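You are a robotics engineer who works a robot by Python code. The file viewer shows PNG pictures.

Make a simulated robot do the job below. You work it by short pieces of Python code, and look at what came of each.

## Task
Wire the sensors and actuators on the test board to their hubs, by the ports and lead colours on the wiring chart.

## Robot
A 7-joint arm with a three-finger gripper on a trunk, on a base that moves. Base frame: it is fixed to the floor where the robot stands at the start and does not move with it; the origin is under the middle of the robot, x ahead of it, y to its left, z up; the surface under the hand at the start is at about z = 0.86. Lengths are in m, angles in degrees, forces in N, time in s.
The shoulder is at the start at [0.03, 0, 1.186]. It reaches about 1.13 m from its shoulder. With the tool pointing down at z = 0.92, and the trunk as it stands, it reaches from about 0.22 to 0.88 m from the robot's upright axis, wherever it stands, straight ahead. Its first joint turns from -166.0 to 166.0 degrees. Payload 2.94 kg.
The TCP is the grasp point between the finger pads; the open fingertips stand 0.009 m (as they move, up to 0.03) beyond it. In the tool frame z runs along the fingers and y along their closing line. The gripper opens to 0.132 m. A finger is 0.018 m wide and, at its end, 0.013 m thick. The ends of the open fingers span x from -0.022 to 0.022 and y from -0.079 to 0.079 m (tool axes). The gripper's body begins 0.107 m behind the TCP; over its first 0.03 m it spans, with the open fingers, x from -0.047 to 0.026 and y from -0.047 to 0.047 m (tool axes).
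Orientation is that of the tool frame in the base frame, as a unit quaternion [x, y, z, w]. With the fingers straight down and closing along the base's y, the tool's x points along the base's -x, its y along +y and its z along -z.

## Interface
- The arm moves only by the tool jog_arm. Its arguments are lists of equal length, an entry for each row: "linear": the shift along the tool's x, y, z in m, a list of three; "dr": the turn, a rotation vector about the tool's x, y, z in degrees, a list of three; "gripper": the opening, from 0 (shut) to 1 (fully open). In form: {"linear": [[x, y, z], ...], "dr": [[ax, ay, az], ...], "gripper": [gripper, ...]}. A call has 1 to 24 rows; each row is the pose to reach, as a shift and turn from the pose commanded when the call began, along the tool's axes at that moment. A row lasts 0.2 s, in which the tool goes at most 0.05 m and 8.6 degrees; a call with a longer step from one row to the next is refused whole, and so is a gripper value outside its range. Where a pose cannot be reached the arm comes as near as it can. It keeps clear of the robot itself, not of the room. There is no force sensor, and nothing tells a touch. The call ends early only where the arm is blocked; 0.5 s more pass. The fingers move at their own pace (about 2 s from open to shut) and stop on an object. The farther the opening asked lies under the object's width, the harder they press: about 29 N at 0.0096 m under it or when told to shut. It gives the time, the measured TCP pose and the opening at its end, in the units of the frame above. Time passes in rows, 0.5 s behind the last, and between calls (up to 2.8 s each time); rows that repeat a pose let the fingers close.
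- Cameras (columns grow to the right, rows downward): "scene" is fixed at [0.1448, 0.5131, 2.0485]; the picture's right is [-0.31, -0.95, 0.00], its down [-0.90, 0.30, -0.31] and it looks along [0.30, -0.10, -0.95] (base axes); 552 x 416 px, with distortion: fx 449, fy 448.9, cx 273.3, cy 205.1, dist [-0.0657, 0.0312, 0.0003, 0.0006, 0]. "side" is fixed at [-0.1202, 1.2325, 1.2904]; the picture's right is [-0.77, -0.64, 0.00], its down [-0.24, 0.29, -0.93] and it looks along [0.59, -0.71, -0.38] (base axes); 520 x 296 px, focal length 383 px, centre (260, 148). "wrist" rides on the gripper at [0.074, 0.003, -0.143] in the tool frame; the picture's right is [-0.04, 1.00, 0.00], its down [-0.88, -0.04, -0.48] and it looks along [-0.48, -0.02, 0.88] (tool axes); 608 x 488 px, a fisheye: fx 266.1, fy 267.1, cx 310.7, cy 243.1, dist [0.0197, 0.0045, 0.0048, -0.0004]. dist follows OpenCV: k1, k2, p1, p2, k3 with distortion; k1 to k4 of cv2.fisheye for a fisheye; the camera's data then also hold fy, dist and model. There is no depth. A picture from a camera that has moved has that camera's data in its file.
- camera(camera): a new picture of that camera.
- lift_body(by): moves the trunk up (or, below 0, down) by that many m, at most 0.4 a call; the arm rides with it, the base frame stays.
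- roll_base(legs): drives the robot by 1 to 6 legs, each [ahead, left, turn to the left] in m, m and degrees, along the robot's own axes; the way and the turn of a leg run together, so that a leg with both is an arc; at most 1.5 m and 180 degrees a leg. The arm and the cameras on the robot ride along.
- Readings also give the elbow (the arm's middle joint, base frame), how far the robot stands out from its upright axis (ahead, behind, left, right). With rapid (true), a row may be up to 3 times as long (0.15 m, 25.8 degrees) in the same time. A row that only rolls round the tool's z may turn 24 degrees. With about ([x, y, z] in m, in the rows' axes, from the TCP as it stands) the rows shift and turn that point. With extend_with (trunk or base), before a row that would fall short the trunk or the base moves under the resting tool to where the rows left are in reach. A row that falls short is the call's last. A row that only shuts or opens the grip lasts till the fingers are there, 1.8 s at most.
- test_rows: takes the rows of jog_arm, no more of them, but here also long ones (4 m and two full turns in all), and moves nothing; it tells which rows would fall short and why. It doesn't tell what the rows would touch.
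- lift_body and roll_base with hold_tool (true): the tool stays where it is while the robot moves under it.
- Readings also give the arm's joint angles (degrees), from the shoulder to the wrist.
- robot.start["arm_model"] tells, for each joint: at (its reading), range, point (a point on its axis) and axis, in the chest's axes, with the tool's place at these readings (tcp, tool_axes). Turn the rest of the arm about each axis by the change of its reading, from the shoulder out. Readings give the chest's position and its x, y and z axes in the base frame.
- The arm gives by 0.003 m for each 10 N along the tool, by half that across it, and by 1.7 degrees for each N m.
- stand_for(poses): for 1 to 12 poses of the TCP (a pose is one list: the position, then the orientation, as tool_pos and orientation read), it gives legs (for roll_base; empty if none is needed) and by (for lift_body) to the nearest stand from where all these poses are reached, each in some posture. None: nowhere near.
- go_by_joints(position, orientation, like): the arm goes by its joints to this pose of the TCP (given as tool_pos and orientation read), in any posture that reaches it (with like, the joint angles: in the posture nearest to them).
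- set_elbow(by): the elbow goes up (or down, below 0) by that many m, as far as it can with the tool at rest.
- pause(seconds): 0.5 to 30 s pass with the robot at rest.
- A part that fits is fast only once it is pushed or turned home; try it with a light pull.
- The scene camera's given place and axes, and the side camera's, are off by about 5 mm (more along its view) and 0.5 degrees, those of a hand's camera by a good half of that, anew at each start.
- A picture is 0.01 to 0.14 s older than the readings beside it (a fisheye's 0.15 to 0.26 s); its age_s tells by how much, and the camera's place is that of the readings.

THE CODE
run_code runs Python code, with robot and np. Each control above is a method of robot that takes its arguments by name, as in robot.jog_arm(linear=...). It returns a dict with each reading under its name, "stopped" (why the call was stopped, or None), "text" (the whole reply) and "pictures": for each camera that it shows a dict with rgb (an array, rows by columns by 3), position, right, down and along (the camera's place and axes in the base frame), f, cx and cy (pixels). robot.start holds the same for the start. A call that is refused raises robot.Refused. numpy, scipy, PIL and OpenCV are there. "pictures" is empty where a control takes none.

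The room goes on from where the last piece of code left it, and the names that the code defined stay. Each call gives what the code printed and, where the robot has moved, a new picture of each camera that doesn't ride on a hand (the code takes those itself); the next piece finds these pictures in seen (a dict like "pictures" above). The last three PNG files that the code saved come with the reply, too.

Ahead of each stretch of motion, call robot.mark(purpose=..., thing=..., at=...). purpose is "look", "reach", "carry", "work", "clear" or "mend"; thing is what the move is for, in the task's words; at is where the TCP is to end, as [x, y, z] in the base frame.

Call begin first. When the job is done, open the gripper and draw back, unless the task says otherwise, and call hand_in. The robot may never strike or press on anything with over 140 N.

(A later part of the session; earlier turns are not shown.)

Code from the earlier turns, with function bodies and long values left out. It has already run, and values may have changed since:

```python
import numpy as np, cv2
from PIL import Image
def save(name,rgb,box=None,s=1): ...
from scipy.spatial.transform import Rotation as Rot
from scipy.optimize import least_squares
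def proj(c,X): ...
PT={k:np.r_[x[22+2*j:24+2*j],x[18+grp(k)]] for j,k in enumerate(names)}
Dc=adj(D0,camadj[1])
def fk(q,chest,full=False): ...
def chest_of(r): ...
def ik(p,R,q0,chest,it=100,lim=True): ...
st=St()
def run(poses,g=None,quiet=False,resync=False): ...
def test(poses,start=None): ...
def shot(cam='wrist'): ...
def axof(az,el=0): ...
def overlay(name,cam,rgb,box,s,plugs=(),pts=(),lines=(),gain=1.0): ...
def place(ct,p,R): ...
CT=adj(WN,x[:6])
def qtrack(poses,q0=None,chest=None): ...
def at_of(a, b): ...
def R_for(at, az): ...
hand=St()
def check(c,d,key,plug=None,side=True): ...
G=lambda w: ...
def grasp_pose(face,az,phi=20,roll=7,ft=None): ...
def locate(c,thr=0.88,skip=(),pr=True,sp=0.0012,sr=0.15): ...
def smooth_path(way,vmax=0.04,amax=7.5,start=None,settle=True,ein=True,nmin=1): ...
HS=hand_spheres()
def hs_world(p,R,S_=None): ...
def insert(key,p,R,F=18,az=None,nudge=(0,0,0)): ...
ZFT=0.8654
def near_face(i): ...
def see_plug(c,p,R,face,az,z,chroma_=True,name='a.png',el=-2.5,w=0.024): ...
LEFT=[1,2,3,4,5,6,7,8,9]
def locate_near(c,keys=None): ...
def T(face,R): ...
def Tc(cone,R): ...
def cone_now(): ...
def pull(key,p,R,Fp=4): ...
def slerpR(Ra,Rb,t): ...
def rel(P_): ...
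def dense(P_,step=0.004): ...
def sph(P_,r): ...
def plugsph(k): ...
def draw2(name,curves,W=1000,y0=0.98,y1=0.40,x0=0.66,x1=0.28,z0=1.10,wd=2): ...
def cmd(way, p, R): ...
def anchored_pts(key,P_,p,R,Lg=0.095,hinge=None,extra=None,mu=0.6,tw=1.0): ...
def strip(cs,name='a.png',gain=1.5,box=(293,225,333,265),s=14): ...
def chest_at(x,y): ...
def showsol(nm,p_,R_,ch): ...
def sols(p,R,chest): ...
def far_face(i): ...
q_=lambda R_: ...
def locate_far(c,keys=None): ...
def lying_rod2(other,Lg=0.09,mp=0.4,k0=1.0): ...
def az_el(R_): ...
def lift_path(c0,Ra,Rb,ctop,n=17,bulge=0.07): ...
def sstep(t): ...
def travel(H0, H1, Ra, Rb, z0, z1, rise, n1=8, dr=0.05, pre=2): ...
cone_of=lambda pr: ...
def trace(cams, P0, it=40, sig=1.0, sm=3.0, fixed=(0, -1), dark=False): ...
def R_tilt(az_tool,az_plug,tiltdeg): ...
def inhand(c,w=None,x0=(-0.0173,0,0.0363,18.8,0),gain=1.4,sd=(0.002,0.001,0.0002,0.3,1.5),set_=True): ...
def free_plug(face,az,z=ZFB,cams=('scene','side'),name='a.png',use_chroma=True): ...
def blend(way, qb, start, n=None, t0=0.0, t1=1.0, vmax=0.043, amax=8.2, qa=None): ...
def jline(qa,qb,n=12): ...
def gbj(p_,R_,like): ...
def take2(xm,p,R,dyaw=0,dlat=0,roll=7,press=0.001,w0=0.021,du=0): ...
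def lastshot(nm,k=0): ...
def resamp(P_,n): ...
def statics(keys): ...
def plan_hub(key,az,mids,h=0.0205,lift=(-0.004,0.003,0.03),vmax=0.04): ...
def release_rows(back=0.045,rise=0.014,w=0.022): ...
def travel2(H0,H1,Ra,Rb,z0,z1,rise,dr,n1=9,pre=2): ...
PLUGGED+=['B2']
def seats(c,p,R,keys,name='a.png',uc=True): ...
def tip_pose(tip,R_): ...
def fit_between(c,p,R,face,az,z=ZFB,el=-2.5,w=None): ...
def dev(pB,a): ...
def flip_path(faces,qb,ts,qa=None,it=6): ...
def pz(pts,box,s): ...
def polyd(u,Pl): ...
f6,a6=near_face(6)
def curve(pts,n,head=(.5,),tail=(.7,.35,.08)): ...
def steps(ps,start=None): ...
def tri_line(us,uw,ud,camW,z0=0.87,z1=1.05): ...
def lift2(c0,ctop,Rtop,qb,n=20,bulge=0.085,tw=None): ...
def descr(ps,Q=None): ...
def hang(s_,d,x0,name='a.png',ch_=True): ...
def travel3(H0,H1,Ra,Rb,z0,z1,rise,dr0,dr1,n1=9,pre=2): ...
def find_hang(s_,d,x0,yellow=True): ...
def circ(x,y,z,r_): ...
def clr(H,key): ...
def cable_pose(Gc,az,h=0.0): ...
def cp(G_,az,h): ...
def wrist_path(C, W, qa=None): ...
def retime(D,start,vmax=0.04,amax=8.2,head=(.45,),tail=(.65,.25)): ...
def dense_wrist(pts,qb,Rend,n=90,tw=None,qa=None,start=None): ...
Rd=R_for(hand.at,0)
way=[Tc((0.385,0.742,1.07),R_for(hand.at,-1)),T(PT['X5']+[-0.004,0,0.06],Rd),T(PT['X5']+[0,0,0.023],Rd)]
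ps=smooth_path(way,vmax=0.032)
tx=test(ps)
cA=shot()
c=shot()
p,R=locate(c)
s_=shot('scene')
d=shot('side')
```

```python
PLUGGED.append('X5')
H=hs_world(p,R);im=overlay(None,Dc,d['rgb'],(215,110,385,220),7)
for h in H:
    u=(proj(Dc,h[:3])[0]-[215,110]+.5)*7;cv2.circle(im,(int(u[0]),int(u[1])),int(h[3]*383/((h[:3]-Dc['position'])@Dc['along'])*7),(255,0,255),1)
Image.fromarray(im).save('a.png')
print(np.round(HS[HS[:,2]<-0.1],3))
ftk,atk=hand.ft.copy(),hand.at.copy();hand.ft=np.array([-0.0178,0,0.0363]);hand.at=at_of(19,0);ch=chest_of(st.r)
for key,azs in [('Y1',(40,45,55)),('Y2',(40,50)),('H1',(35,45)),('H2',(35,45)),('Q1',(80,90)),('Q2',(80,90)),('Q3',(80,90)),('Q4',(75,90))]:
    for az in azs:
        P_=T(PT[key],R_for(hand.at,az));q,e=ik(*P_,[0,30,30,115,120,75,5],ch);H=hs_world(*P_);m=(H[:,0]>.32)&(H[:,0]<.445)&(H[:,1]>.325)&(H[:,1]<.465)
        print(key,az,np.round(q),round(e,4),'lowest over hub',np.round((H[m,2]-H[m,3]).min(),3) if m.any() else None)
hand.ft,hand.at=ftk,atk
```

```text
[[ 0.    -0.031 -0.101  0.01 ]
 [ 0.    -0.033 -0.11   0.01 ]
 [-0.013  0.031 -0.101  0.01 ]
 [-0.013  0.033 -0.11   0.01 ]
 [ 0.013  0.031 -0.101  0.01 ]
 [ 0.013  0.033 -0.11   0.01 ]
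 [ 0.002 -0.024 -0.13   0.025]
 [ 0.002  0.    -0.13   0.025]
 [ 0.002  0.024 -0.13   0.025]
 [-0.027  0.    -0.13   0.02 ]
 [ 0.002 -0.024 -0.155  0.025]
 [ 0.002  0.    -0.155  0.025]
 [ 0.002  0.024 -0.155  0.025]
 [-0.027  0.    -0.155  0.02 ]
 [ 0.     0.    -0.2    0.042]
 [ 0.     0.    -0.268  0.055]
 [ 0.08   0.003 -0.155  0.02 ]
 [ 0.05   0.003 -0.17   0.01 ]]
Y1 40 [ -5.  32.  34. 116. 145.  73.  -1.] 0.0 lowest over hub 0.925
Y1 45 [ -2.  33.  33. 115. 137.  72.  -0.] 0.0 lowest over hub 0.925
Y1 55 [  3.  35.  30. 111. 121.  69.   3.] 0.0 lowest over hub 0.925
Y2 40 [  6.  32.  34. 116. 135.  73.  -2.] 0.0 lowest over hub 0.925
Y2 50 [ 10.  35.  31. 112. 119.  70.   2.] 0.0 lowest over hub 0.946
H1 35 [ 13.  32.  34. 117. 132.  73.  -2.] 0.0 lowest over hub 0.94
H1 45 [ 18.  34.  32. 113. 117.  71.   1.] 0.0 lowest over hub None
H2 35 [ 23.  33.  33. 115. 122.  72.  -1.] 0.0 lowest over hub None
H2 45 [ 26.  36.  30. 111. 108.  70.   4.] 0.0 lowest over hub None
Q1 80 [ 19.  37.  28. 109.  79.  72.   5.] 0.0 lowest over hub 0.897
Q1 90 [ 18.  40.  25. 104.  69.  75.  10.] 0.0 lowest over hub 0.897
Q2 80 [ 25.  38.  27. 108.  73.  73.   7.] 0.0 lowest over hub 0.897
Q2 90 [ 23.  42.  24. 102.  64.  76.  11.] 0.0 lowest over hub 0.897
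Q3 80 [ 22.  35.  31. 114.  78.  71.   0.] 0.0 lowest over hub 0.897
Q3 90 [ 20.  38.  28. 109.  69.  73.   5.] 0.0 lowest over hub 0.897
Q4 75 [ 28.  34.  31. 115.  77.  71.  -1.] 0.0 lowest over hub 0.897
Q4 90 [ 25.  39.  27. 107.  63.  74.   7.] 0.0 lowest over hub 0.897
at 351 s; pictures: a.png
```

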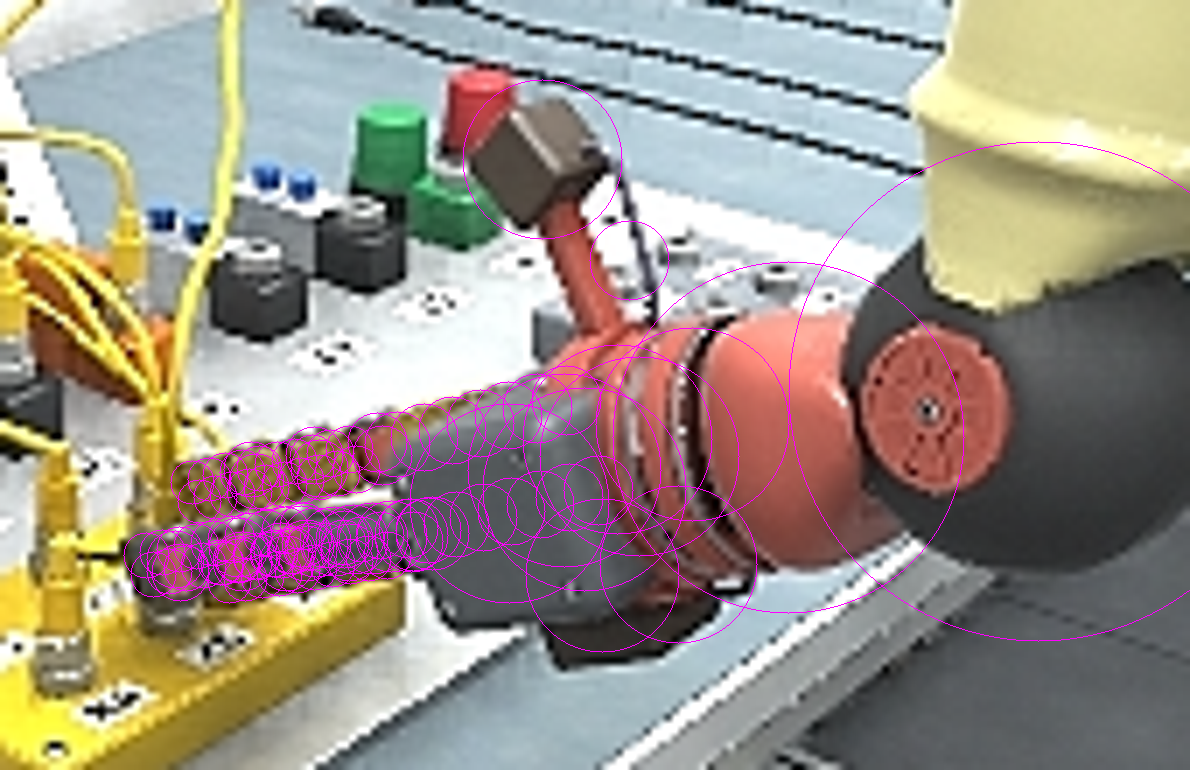

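```python
def qfree(P_,q0):
    # joint angles with the elbow joints held near q0, last joint not limited
    def f(x):
        q=np.r_[x[0],x[1],q0[2],x[2:]];p_,R_=fk(q,ch);return np.r_[(p_-P_[0])*10,Rot.from_matrix(R_@P_[1].T).as_rotvec()]
    s=least_squares(f,np.r_[q0[0],q0[1],q0[3:]],x_scale=10);return np.r_[s.x[:2],q0[2],s.x[2:]]
print(np.round(qfree(grasp_pose(f6,2.8),[28,38,3,116,-26,39,173]),1))
for i in (2,4):
    f,a=near_face(i)
    for roll in (7,3):
        print(i,roll,[(dy,np.round(qfree(grasp_pose(f,a+dy,roll=roll),[20,30,5,120,-20,40,173])[6],1)) for dy in (0,4,8,12,16)],np.round(qfree(grasp_pose(f,a+8,roll=roll),[20,30,5,120,-20,40,173])))
f,a=near_face(2)
for j3 in (-10,5,20,40): print(j3,np.round(qfree(grasp_pose(f,a+8),[20,30,j3,120,-20,40,173])))
for phi in (14,20,28): print(phi,np.round(qfree(grasp_pose(f,a+8,phi=phi),[20,30,5,120,-20,40,173])))
```

```text
[ 28.3  38.6   3.  114.4 -24.6  40.8 171.1]
2 7 [(0, np.float64(182.4)), (4, np.float64(181.1)), (8, np.float64(179.9)), (12, np.float64(178.8)), (16, np.float64(177.8))] [ 11.  34.   5. 123. -22.  37. 180.]
2 3 [(0, np.float64(174.9)), (4, np.float64(173.4)), (8, np.float64(172.0)), (12, np.float64(170.6)), (16, np.float64(169.4))] [ 14.  34.   5. 122. -17.  38. 172.]
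4 7 [(0, np.float64(178.0)), (4, np.float64(176.6)), (8, np.float64(175.3)), (12, np.float64(174.1)), (16, np.float64(173.0))] [ 20.  35.   5. 120. -25.  38. 175.]
4 3 [(0, np.float64(170.7)), (4, np.float64(169.1)), (8, np.float64(167.6)), (12, np.float64(166.1)), (16, np.float64(164.7))] [ 22.  35.   5. 118. -19.  39. 168.]
-10 [ 11.  42. -10. 131. -23.  36. 180.]
5 [ 11.  34.   5. 123. -22.  37. 180.]
20 [ 11.  26.  20. 115. -22.  38. 179.]
40 [ 11.  14.  40. 102. -20.  42. 177.]
14 [ 13.  31.   5. 128. -24.  29. 180.]
20 [ 11.  34.   5. 123. -22.  37. 180.]
28 [ 10.  38.   5. 117. -21.  46. 180.]
at 351 s; pictures: none, as the robot has not moved
```

```python
pre_,gs,w1=release_rows(0.05,0.025,0.021)
b1=smooth_path([w1],start=st.neutral,vmax=0.03)
robot.mark(purpose='clear',thing='plug in X5',at=w1[0].tolist())
r=run(pre_+b1,g=gs+[G(0.021)]*len(b1))
c=shot();p,R=locate(c);seats(c,p,R,['X5','X4','X6','X1'],name='b.png')
hand.ft=np.array([-0.0178,0,0.0363]);hand.at=at_of(19,0);ch=chest_of(st.r)
f2,a2=near_face(2)
def pregrasp2(face,az,roll,phi=20,h=0.04):
    pg,Rg=grasp_pose(face,az,phi,roll);return pg+[0,0,h]-0.002*Rg[:,0]-Rg[:,2]*[1,1,0]*0.01,Rg
pg,Rg=pregrasp2(f2,a2+8,2);qb=qfree((pg,Rg),[14,30,10,120,-17,40,170]);print(np.round(qb))
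D=dense_wrist([(0.335,0.65,1.01),(0.40,0.45,1.035),(0.375,0.23,0.985),cone_of((pg,Rg))],qb,Rg)
ps=retime(D,(st.pc,st.Rc),vmax=0.044,tail=(.65,.25,.03));print(len(ps),steps(ps));descr(ps[::2]);print(test(ps))
for roll,dy in [(2,8),(3,8),(4,8),(5,8),(6,8)]:
    P_=grasp_pose(f2,a2+dy,roll=roll);print(roll,dy,np.round(qfree(P_,qb)[6],1),test(ps+[P_])[:330])
```

```text
t 352.5 p [0.29   0.7223 0.9548] err mm [-0.6 -2.1  1.5] deg [-0.13 -0.07 -0.01] w 0.021 q [-78.1, 29.5, 28.3, 110.4, 83.8, -61.7, 167.3] chest z 1.194
  locate ['H1', 'H2', 'Q1', 'Q2', 'Q3', 'Q4', 'Y1', 'Y2'] d mm [-0.1  0.2 -0.7] deg [ 0.02 -0.06 -0.03] max res px 0.11 | true-cmd [-1.9 -2.   0.9] [-0.04 -0.16 -0.06]
X5 gap mm -1.15 rms 28.7
X4 gap mm -0.5 rms 24.7
X6 gap mm -0.26 rms 23.2
X1 gap mm -0.06 rms 22.0
[ 14.  27.  10. 119. -14.  42. 168.]
19 (np.float64(0.0421), np.float64(7.85))
[0.322 0.711 0.97 ] plug az   -0 tilt  10 | fingers az    2 pitch  29 [-76.  26.  28. 114.  81. -59. 167.   0.]
[0.337 0.645 1.012] plug az   -4 tilt  19 | fingers az    8 pitch  37 [-67.  10.  28. 127.  70. -46. 167.   0.]
[0.365 0.57  1.032] plug az   -8 tilt  27 | fingers az   12 pitch  44 [-51.  -0.  27. 134.  58. -33. 167.   0.]
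[0.392 0.49  1.036] plug az  -10 tilt  34 | fingers az   12 pitch  51 [-34.  -6.  26. 137.  46. -19. 166.   0.]
[0.404 0.406 1.032] plug az   -9 tilt  41 | fingers az   11 pitch  58 [-18.  -8.  25. 136.  38.  -5. 162.   0.]
[0.398 0.322 1.019] plug az   -6 tilt  50 | fingers az   10 pitch  68 [ -3.   4.   7. 143.  25.   6. 162.   0.]
[0.379 0.242 0.991] plug az   -2 tilt  62 | fingers az    6 pitch  81 [  8.  12.   1. 139.   7.  20. 167.   0.]
[0.356 0.184 0.949] plug az    4 tilt  77 | fingers az -165 pitch  84 [ 13.  22.   1. 131.  -5.  32. 168.   0.]
[0.338 0.149 0.912] plug az    9 tilt  89 | fingers az -165 pitch  72 [ 14.  30.   2. 125. -13.  40. 168.   0.]
[0.335 0.144 0.906] plug az   10 tilt  91 | fingers az -165 pitch  70 [ 14.  32.   2. 123. -15.  42. 169.   0.]
every row is in reach
2 8 170.1 every row is in reach
3 8 172.1 every row is in reach
4 8 174.0 every row is in reach
5 8 176.0 every row is in reach
6 8 178.0 every row is in reach
at 352 s; pictures: scene, side, b.png
```

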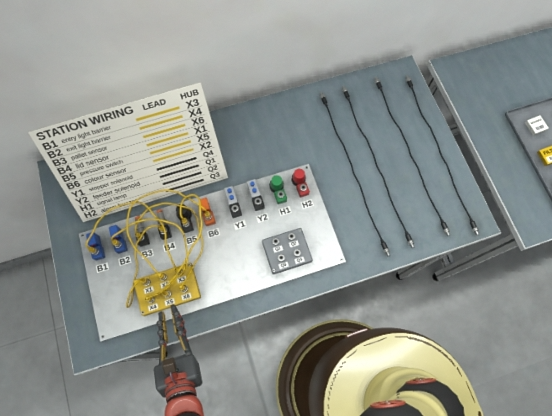

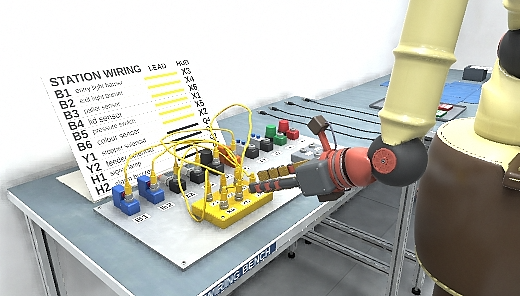

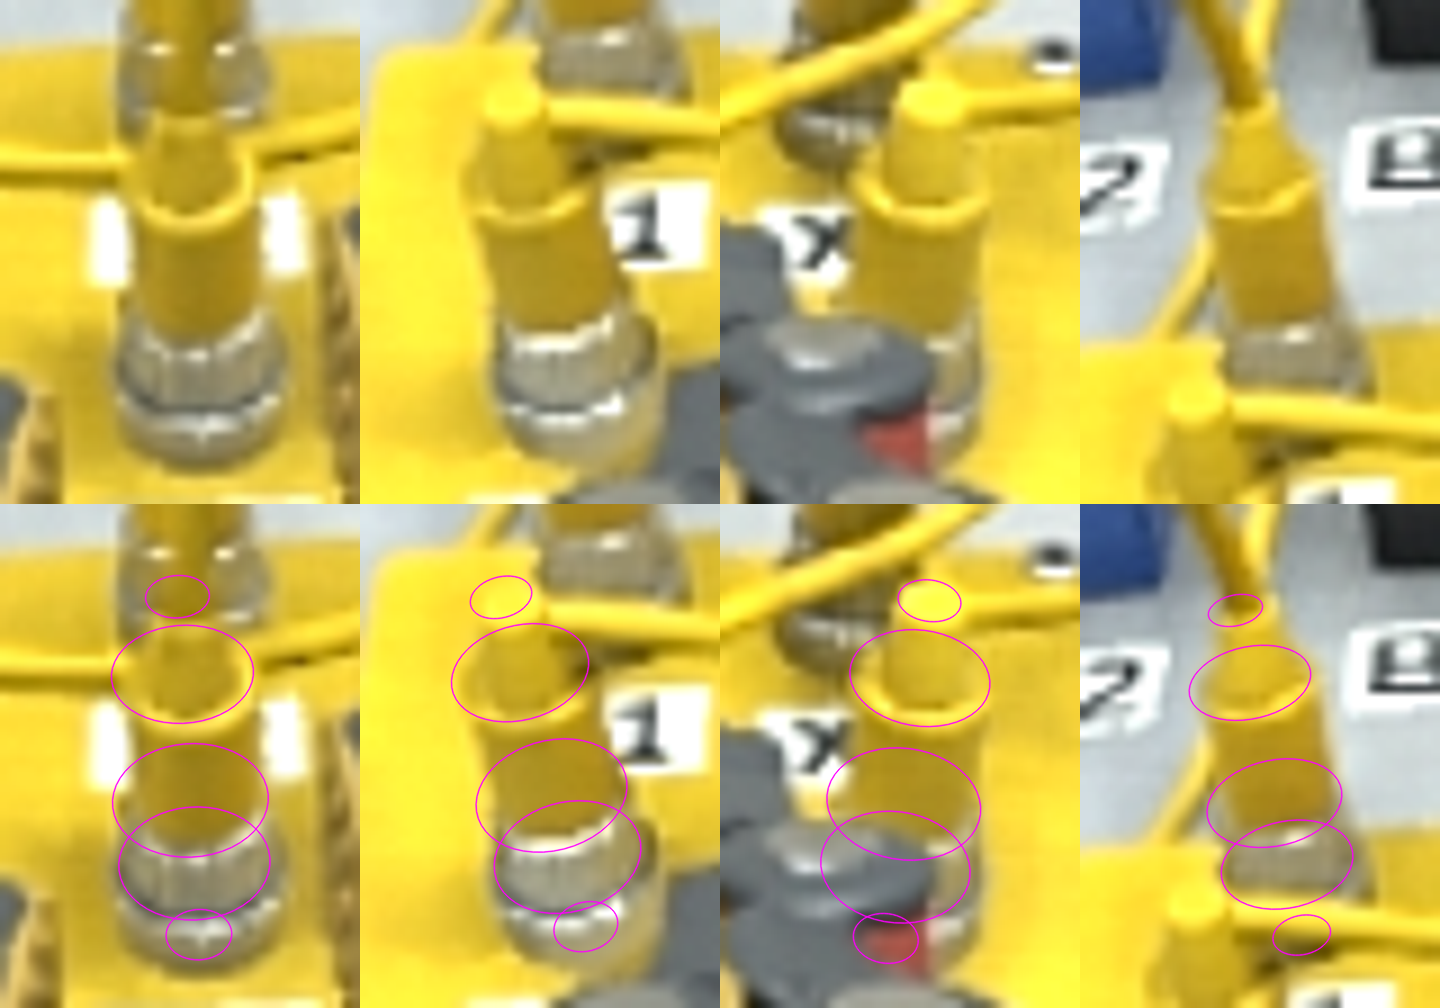

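```python
robot.mark(purpose='reach',thing='black lead for Y1',at=grasp_pose(f2,a2)[0].tolist())
r=run(ps,g=G(0.026))
c=shot();p,R=locate_near(c);xm=see_plug(c,p,R,f2,a2,ZFT,chroma_=False,w=0.026);save('c.png',c['rgb'],None,1.5)
p_,R_=locate(c)
```

```text
t 357.8 p [0.328  0.1421 0.9357] err mm [ 1.4 -1.6  1.3] deg [ 0.08 -0.04  0.23] w 0.0255 q [13.9, 31.1, -1.0, 125.9, -14.6, 42.3, 168.5] chest z 1.1862
  near: n 4 d mm [ 0.7 -0.3  0. ] [-0.26  0.    0.11] res [-1.4 -0.4  0.9  0.7  0.8 -0.2  0.3 -0. ] true-cmd [ 3.5 -1.   0.5]
plug [ 0.2975  0.1395  0.8654  1.4731 -2.4985] rms 13.9 moved [0.4 2.4 0. ]
  no sockets seen
at 358 s; pictures: scene, side, a.png, c.png
```

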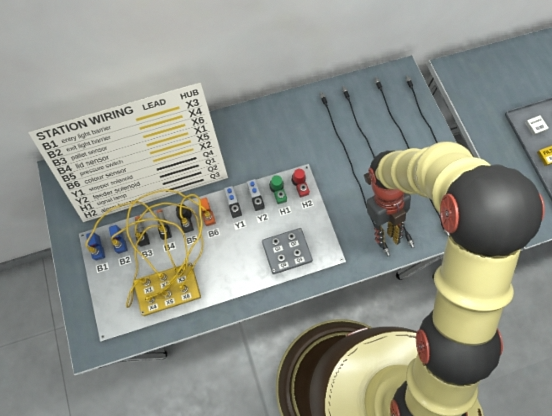

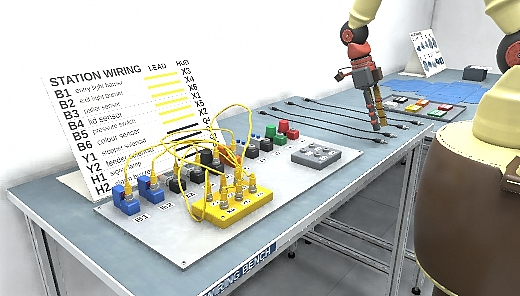

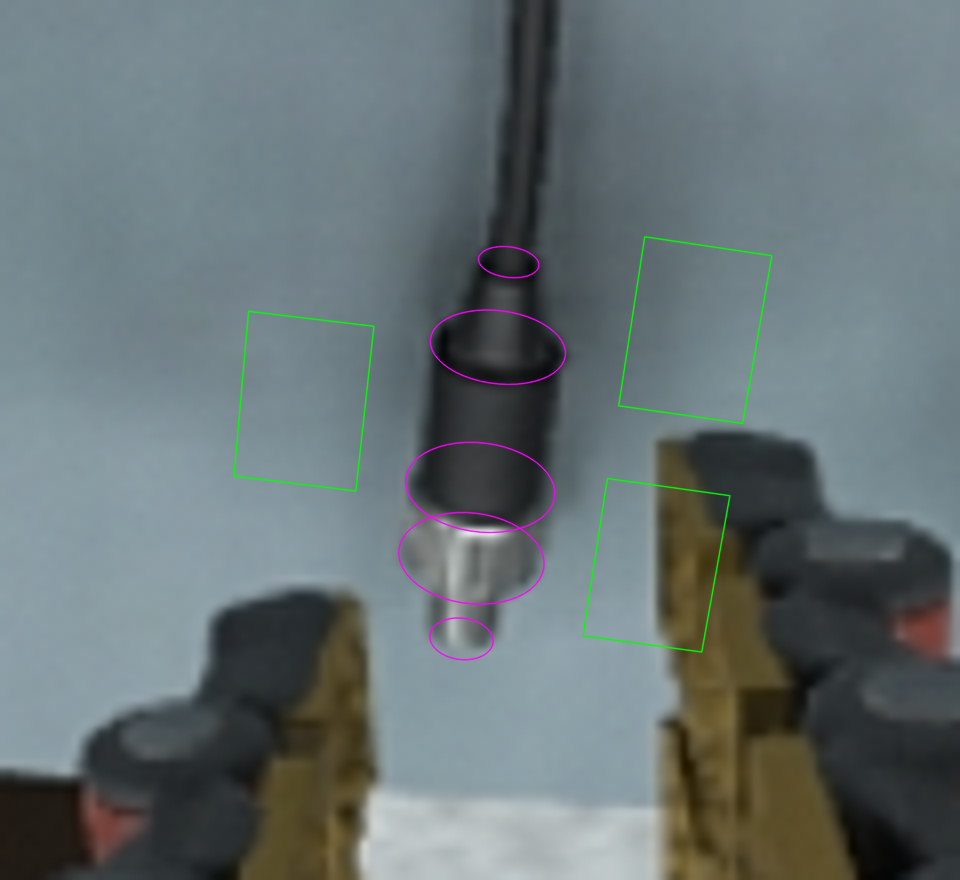

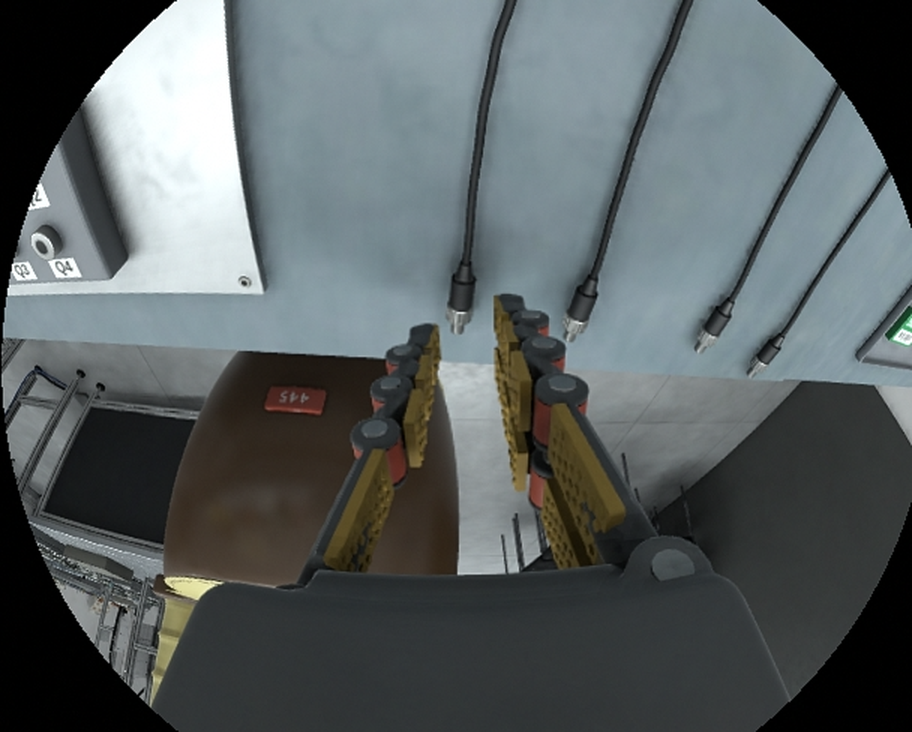

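```python
c=take2(xm,p,R,dyaw=8,dlat=0,roll=3,press=0.001,w0=0.024)
x=inhand(c,sd=(0.002,0.001,0.0007,0.7,1.5),gain=2.2)
```

```text
t 359.5 p [0.3228 0.1415 0.8929] err mm [ 0.6 -2.2  0.7] deg [-0.4   0.09  0.44] w 0.0128 q [13.7, 34.5, 1.7, 125.2, -17.5, 37.1, 173.1] chest z 1.1862
tilt [ 0.  -0.1]
in hand [-0.0169 -0.0006  0.0365 18.9797 -0.3657] 15.6
in hand [-0.017  -0.0006  0.0368 18.9832 -0.2176] 15.6
at 360 s; pictures: scene, side, a.png
```

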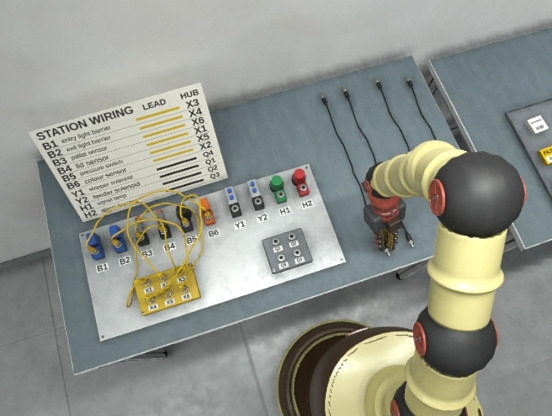

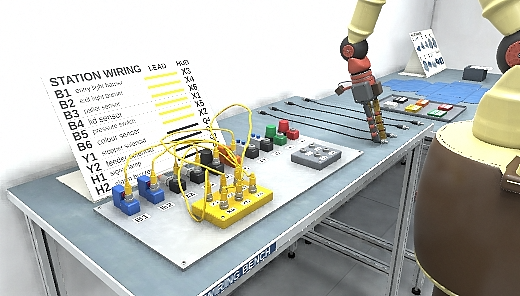

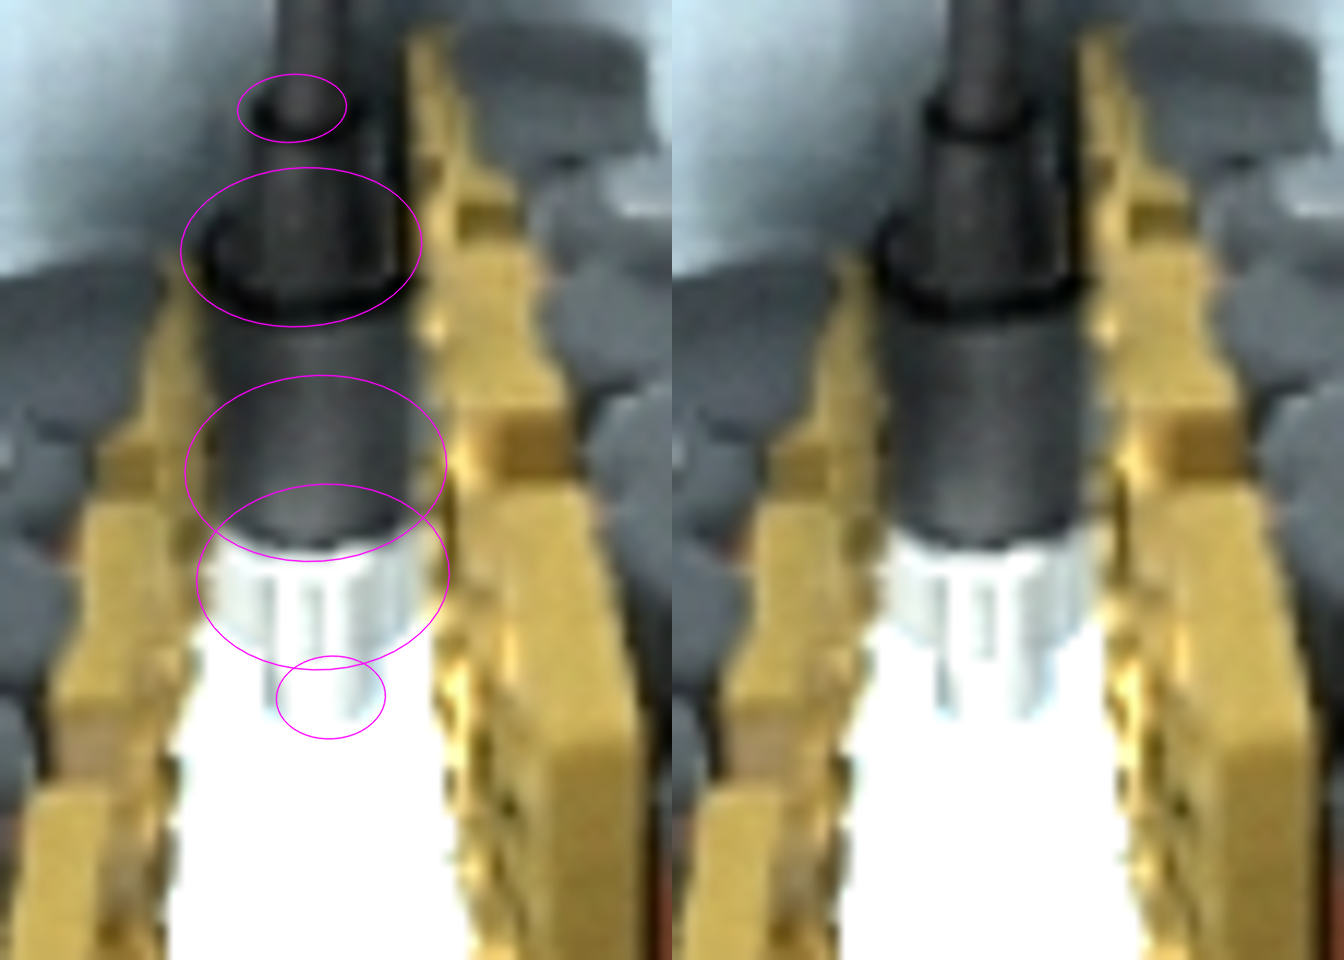

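```python
hand.ft=np.array([-0.0169,-0.0008,0.0366]);hand.at=at_of(19,1.2);LEFT.remove(2)
def carry_dev(key,az,pts,n=80):
    Rd=R_for(hand.at,az);c0=cone_now();ce=cone_of(T(PT[key]+[0,0,0.05],Rd))
    C,t=curve([c0]+list(pts)+[ce],n,head=(),tail=());u=np.clip(t/0.85,0,1);u=0.5*u+0.5*(1-(1-u)**2)*1.0 if False else u
    D=[Tc(c_,slerpR(st.Rc,Rd,uu)) for c_,uu in zip(C,u)]+[T(PT[key]+[0,0,0.024],Rd)]
    return retime(D,(st.pc,st.Rc),vmax=0.036,amax=7.5,tail=(.65,.35,.1)),Rd
ps,Rd=carry_dev('Y1',45,[(0.36,0.165,0.985),(0.435,0.255,1.08),(0.52,0.37,1.105),(0.535,0.465,1.045)])
print(len(ps),steps(ps));descr(ps);print(test(ps))
fc=far_face(2)[0]+0.0375*axof(far_face(2)[1]);print(np.round([np.linalg.norm(cone_of(x)-fc) for x in ps],3))
```

```text
20 (np.float64(0.0349), np.float64(7.27))
[0.334 0.145 0.879] plug az    9 tilt  88 | fingers az -164 pitch  73 [ 14.  32.   1. 127. -15.  36. 170.   0.]
[0.341 0.148 0.915] plug az   11 tilt  82 | fingers az -168 pitch  79 [ 16.  27.  -0. 130. -10.  33. 160.   0.]
[0.349 0.154 0.951] plug az   13 tilt  76 | fingers az  174 pitch  85 [ 18.  21.  -2. 133.  -2.  32. 149.   0.]
[0.36  0.165 0.985] plug az   15 tilt  69 | fingers az   72 pitch  86 [ 20.  16.  -3. 136.   7.  31. 137.   0.]
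[0.375 0.183 1.016] plug az   16 tilt  62 | fingers az   45 pitch  80 [ 21.  13.  -4. 137.  18.  31. 125.   0.]
[0.393 0.205 1.042] plug az   18 tilt  55 | fingers az   40 pitch  73 [ 21.  10.  -4. 138.  29.  31. 113.   0.]
[0.414 0.23  1.063] plug az   19 tilt  49 | fingers az   39 pitch  67 [ 20.   8.  -4. 138.  41.  31. 101.   0.]
[0.435 0.256 1.08 ] plug az   21 tilt  42 | fingers az   39 pitch  60 [ 19.   8.  -3. 138.  54.  32.  88.   0.]
[0.458 0.282 1.094] plug az   22 tilt  35 | fingers az   39 pitch  54 [ 18.   8.  -2. 138.  67.  33.  75.   0.]
[0.481 0.308 1.104] plug az   23 tilt  29 | fingers az   40 pitch  47 [ 16.   8.   0. 137.  80.  35.  62.   0.]
[0.502 0.337 1.108] plug az   24 tilt  23 | fingers az   41 pitch  41 [ 14.  10.   3. 136.  93.  38.  49.   0.]
[0.519 0.368 1.106] plug az   25 tilt  16 | fingers az   42 pitch  35 [ 12.  12.   6. 134. 105.  43.  36.   0.]
[0.529 0.398 1.095] plug az   26 tilt  10 | fingers az   43 pitch  29 [  9.  15.  10. 133. 115.  49.  24.   0.]
[0.534 0.427 1.079] plug az   27 tilt   4 | fingers az   44 pitch  23 [  6.  19.  14. 131. 123.  57.  14.   0.]
[0.535 0.453 1.058] plug az   27 tilt   0 | fingers az   45 pitch  19 [  4.  23.  18. 129. 128.  64.   7.   0.]
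[0.534 0.475 1.031] plug az   27 tilt   0 | fingers az   45 pitch  19 [  1.  26.  20. 127. 132.  66.   4.   0.]
[0.533 0.489 0.999] plug az   27 tilt   0 | fingers az   45 pitch  19 [ -2.  30.  22. 125. 136.  69.   1.   0.]
[0.532 0.493 0.977] plug az   27 tilt   0 | fingers az   45 pitch  19 [ -2.  33.  23. 124. 137.  70.  -1.   0.]
code178:14: RuntimeWarning: invalid value encountered in arccos
  print(np.round(cone_of(x),3),'plug az %4.0f tilt %3.0f | fingers az %4.0f pitch %3.0f'%(np.degrees(np.arctan2(a[1],a[0])),np.degrees(np.arccos(a[2])),np.degrees(np.arctan2(z[1],z[0])),-np.degrees(np.arcsin(z[2]))),np.round(q,0))
[0.532 0.493 0.965] plug az -124 tilt nan | fingers az   45 pitch  19 [ -2.  34.  23. 123. 137.  71.  -2.   0.]
[0.532 0.493 0.961] plug az -124 tilt nan | fingers az   45 pitch  19 [ -2.  35.  23. 122. 137.  71.  -2.   0.]
every row is in reach
[0.434 0.43  0.428 0.426 0.423 0.419 0.416 0.413 0.411 0.41  0.411 0.415 0.422 0.43  0.437 0.442 0.444 0.442 0.439 0.438]
at 360 s; pictures: scene, side
```

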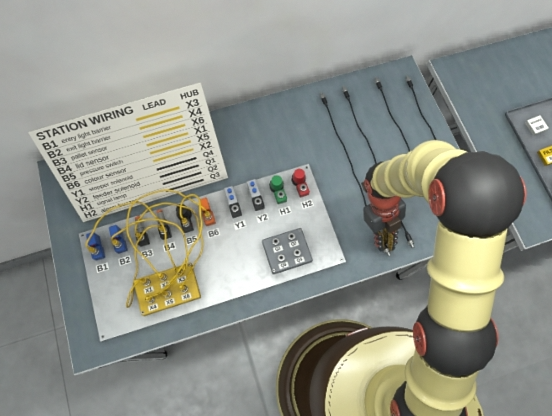

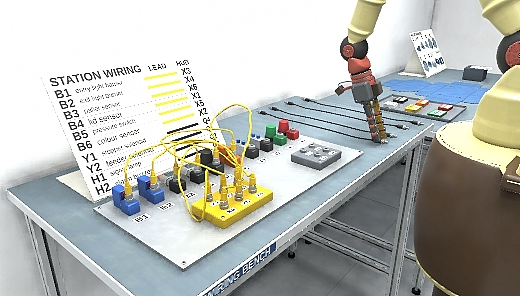

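```python
robot.mark(purpose='carry',thing='black lead to Y1',at=ps[-1][0].tolist())
r=run(ps)
c=shot();d=shot('side');s_=shot('scene');x=inhand(c,x0=(-0.0169,-0.0008,0.0366,19,1.2),gain=1.8);p,R=check(c,d,'Y1')
save('c.png',s_['rgb'],(200,70,440,290),4.5)
```

```text
t 364.5 p [0.5122 0.4722 0.9535] err mm [ 0.7 -0.4  1.6] deg [-0.36  0.04 -0.22] w 0.0128 q [-2.0, 28.4, 29.5, 120.3, 136.8, 69.7, -0.3] chest z 1.1754
in hand [-0.0169 -0.001   0.0366 18.8771  1.6613] 14.7
  locate ['H2', 'Y1'] d mm [ 0.5  0.4 -0.9] deg [ 0.03 -0.    0.  ] max res px 0.02 | true-cmd [-0.1  0.4  0.3] [-0.36  0.01 -0.1 ]
tip-socket mm [-0.3  0.3 11.1] axis [0.4 0.1]
at 365 s; pictures: scene, side, a.png, b.png, c.png
```

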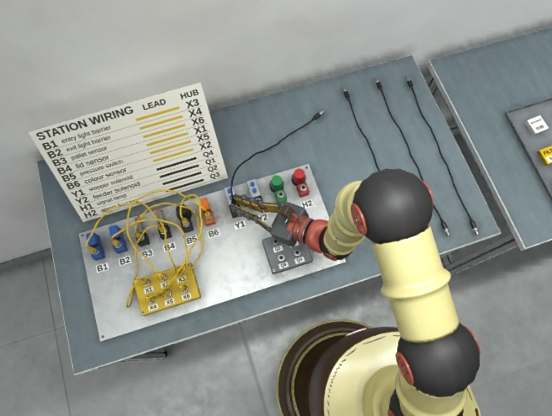

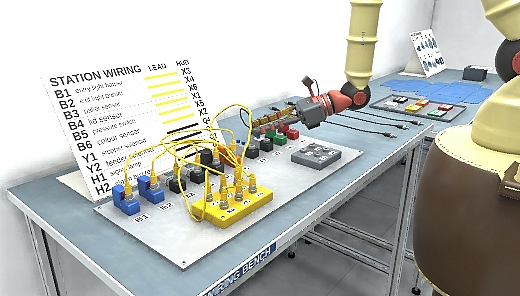

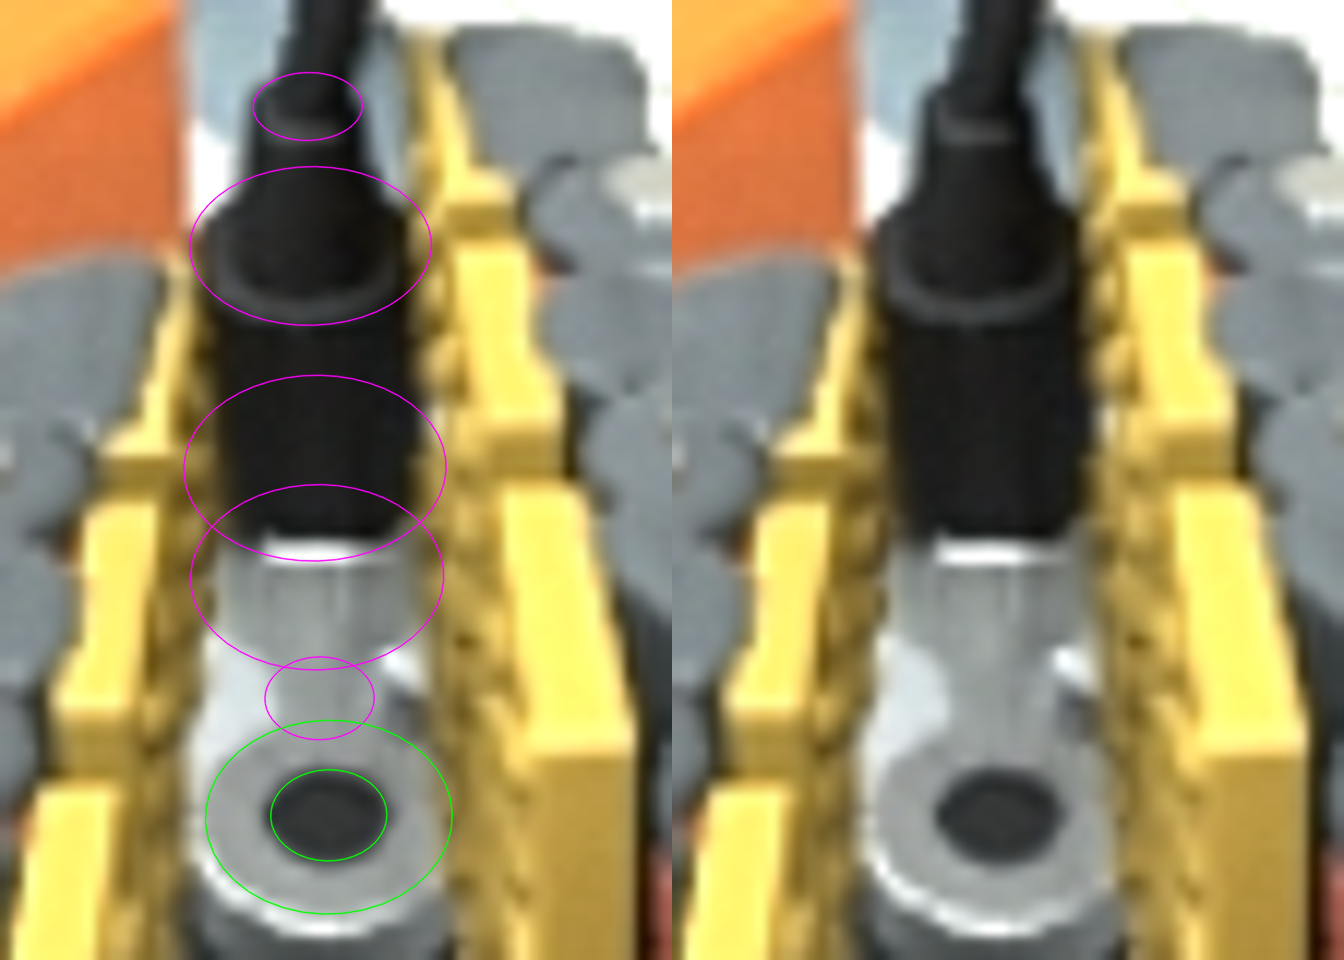

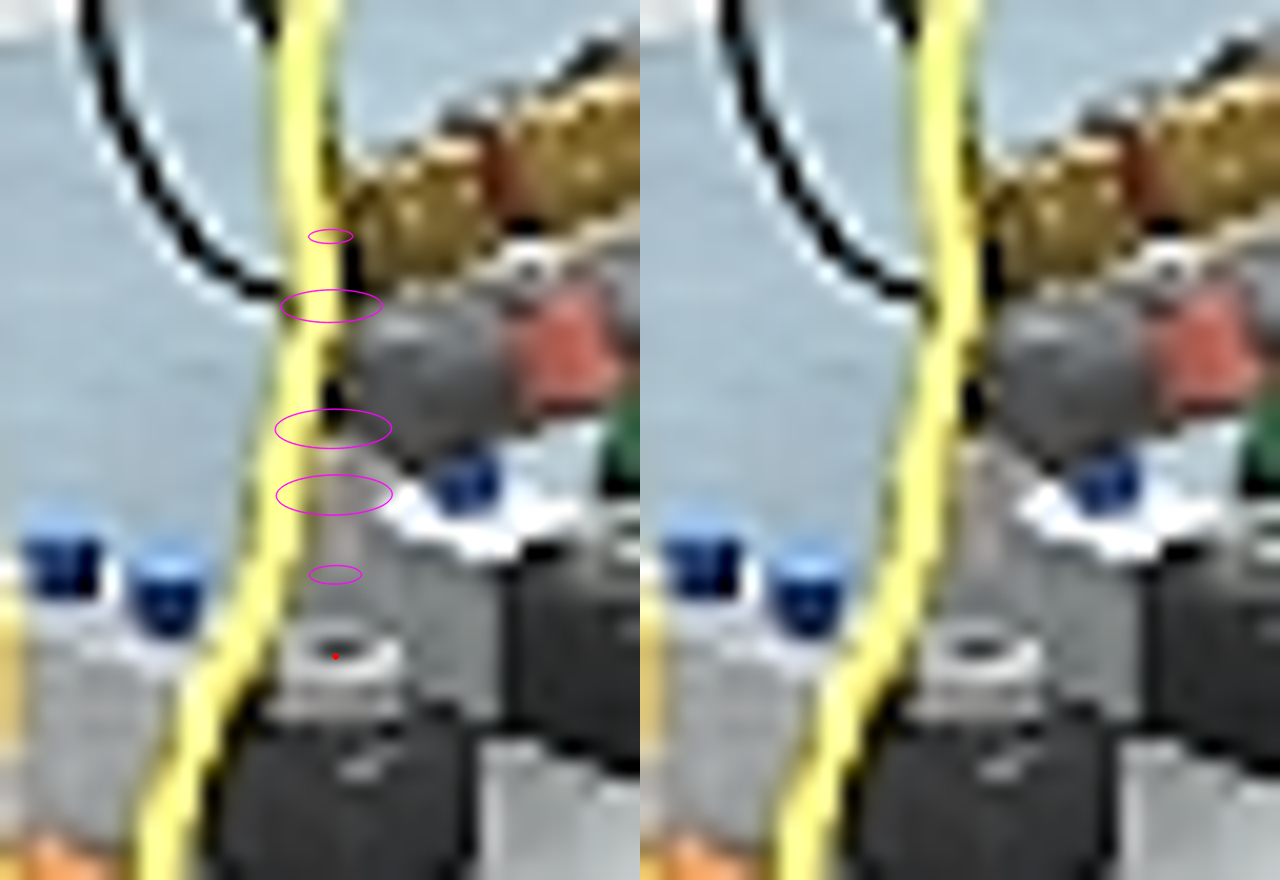

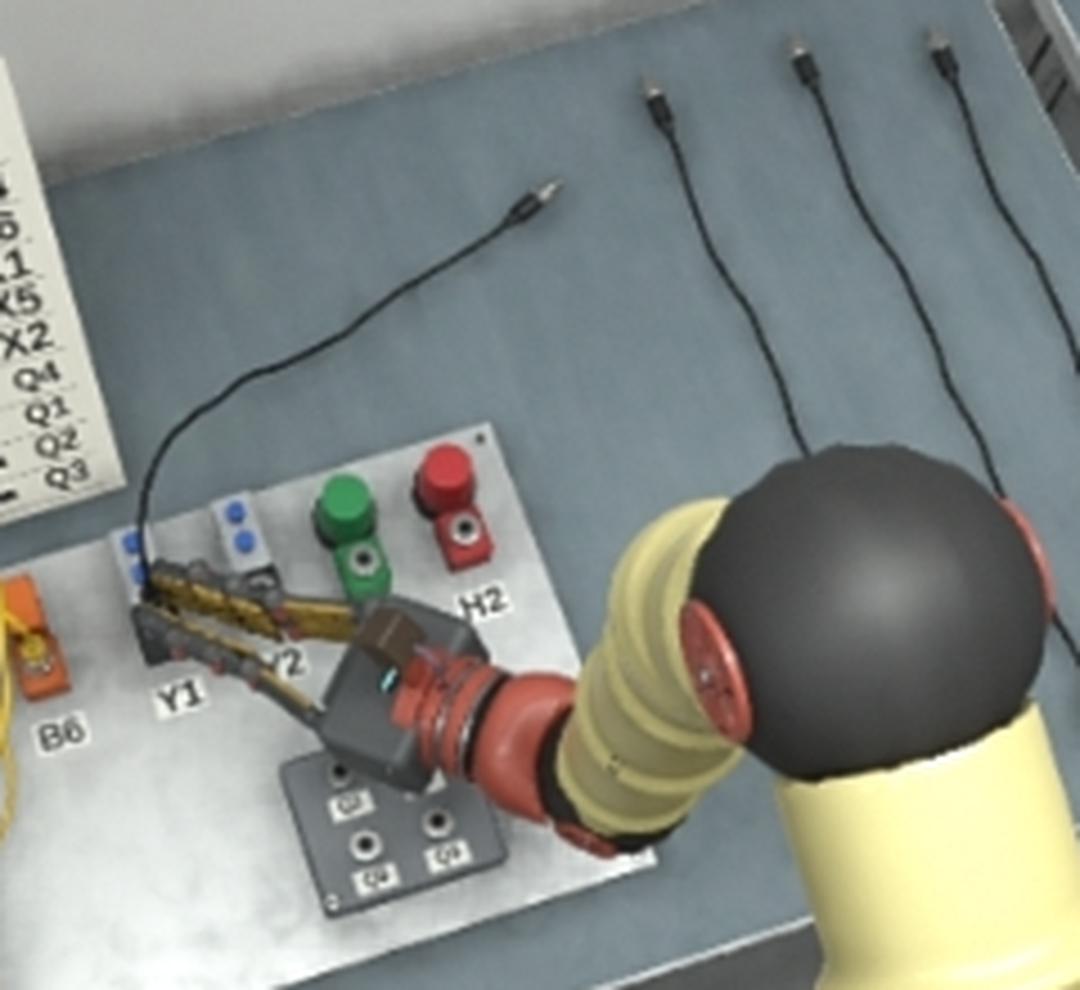

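```python
hand.ft=np.array([-0.0169,-0.0007,0.0366]);hand.at=at_of(18.9,0.9)
r=insert('Y1',p,R,F=13,az=45)
cA=shot();d=shot('side');p,R=check(cA,d,'Y1',side=False)
```

```text
t 367.2 p [0.5124 0.4717 0.928 ] err mm [ 2.5 -0.   8.3] deg [ 1.07 -1.36  0.29] w 0.0128 q [-1.4, 32.3, 31.0, 117.3, 136.0, 72.3, -1.1] chest z 1.1745
tilt change [-2.2  0. ]
  locate ['H1', 'H2'] d mm [-0.2  0.7 -0.5] deg [ 0.04  0.   -0.03] max res px 0.03 | true-cmd [ 1.3 -0.4  7.9] [ 1.02 -1.38  0.26]
tip-socket mm [ -0.2  -0.6 -12.8] axis [-0.3 -0.7]
at 368 s; pictures: scene, side, a.png
```

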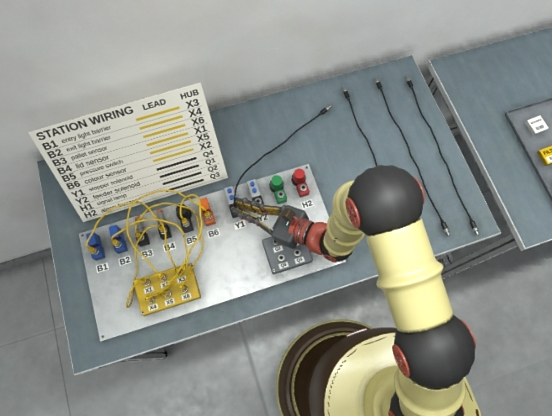

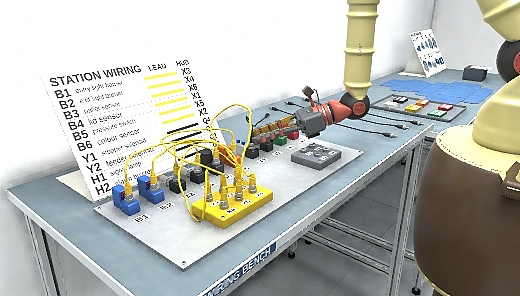

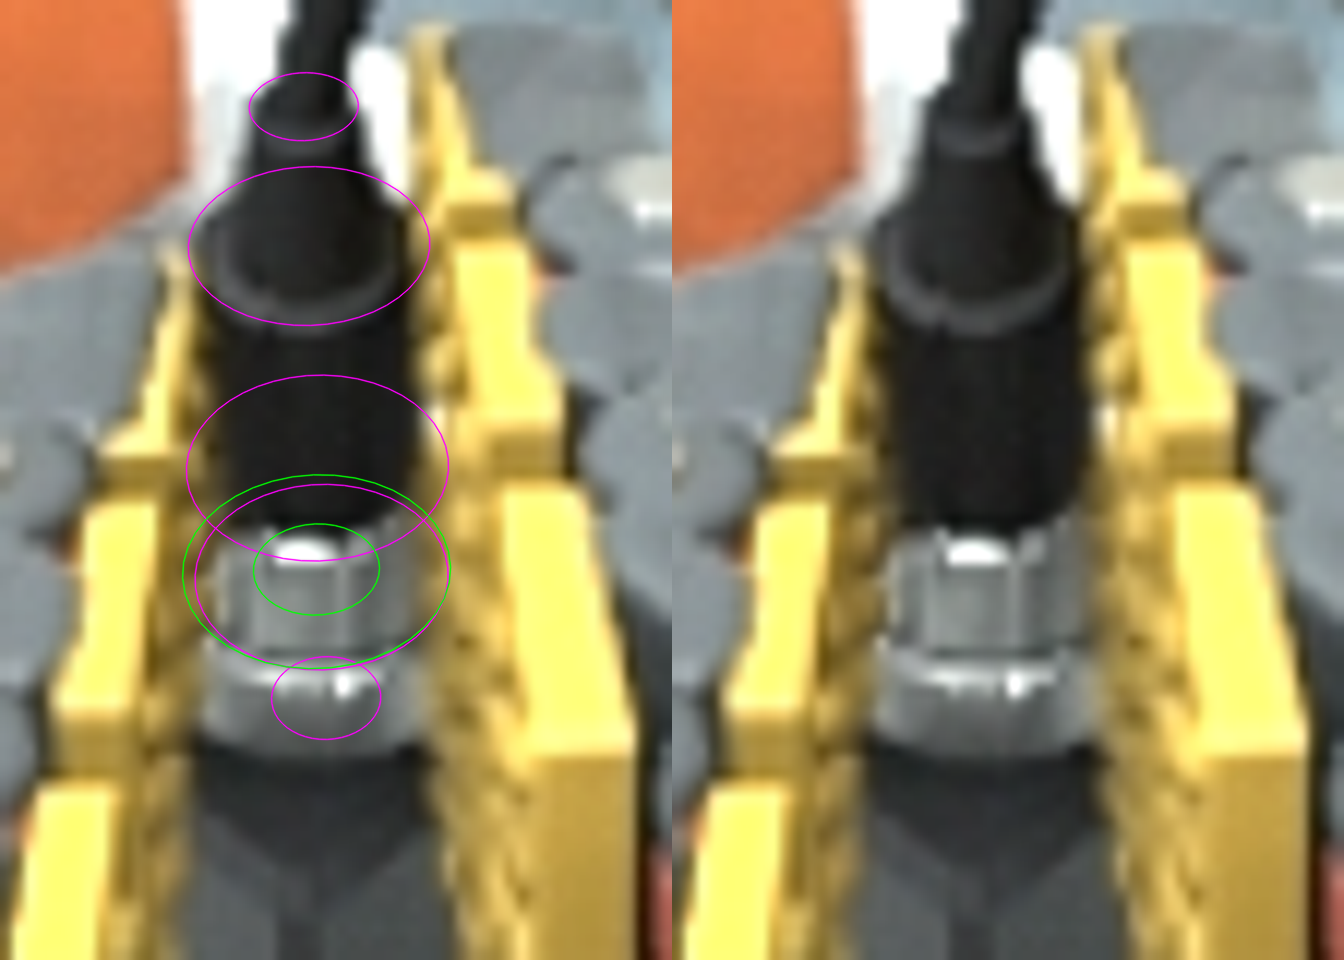

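```python
r=pull('Y1',p,R,Fp=4)
c=shot();p,R=locate(c);strip([cA,c],gain=1.8);print((p+R@hand.ft-PT['Y1'])*1e3)
def to_near(i,dy,roll,mid):
    pre_,gs,w1=release_rows(0.035,0.02,0.021)
    f,a=near_face(i);pg,Rg=pregrasp2(f,a+dy,roll)
    way=[w1,T(np.array(mid),slerpR(w1[1],Rg,0.45)),(pg,Rg)]
    ps=smooth_path(way,start=st.neutral,vmax=0.044,amax=8)
    print(len(ps),steps(pre_+ps));descr(ps[::2]);print(test(pre_+ps));return pre_,gs,ps,f,a
ch=chest_of(st.r)
pre_,gs,ps,f4,a4=to_near(4,6,4,(0.44,0.28,0.99))
print([(roll,dy,np.round(qfree(grasp_pose(f4,a4+dy,roll=roll),[20,30,5,120,-20,40,173])[6],1)) for roll,dy in [(4,4),(5,6),(5,8),(4.5,6)]])
```

```text
t 370.3 p [0.5124 0.472  0.9284] err mm [ 0.3 -0.2 -1.7] deg [-0.37  0.43 -0.03] w 0.0128 q [-1.5, 31.5, 31.1, 117.9, 136.5, 72.0, -1.3] chest z 1.1733
tilt change [0.9 0.8]
  locate ['H1', 'H2'] d mm [ 0.2 -0.1 -0.5] deg [-0.04  0.    0.12] max res px 0.11 | true-cmd [-0.1 -0.5 -2.2] [-0.41  0.45  0.14]
[ 0.3751 -0.6775  0.0869]
16 (np.float64(0.0376), np.float64(7.98))
[0.517 0.478 0.949] plug az  -72 tilt   0 | fingers az   45 pitch  19 [  1.  30.  31. 120. 134.  72.  -2.   0.]
[0.496 0.417 0.975] plug az   23 tilt  12 | fingers az   42 pitch  30 [  7.  20.  25. 129. 128.  56.   8.   0.]
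[0.481 0.352 0.997] plug az   21 tilt  27 | fingers az   39 pitch  45 [ 11.  13.  14. 135. 112.  36.  31.   0.]
[0.462 0.287 1.014] plug az   19 tilt  42 | fingers az   38 pitch  60 [ 14.  14.  -1. 138.  71.  25.  76.   0.]
[0.428 0.224 0.983] plug az   15 tilt  57 | fingers az   39 pitch  74 [ 16.  19.  -6. 137.  32.  25. 116.   0.]
[0.39  0.16  0.949] plug az   11 tilt  71 | fingers az  101 pitch  88 [ 18.  24.  -7. 133.   4.  31. 145.   0.]
[0.351 0.097 0.918] plug az    7 tilt  85 | fingers az -165 pitch  76 [ 21.  31.  -6. 127. -13.  40. 163.   0.]
[0.335 0.071 0.905] plug az    5 tilt  91 | fingers az -164 pitch  70 [ 22.  34.  -6. 125. -18.  44. 168.   0.]
every row is in reach
[(4, 4, np.float64(170.6)), (5, 6, np.float64(171.7)), (5, 8, np.float64(170.9)), (4.5, 6, np.float64(170.7))]
at 372 s; pictures: scene, side, a.png
```

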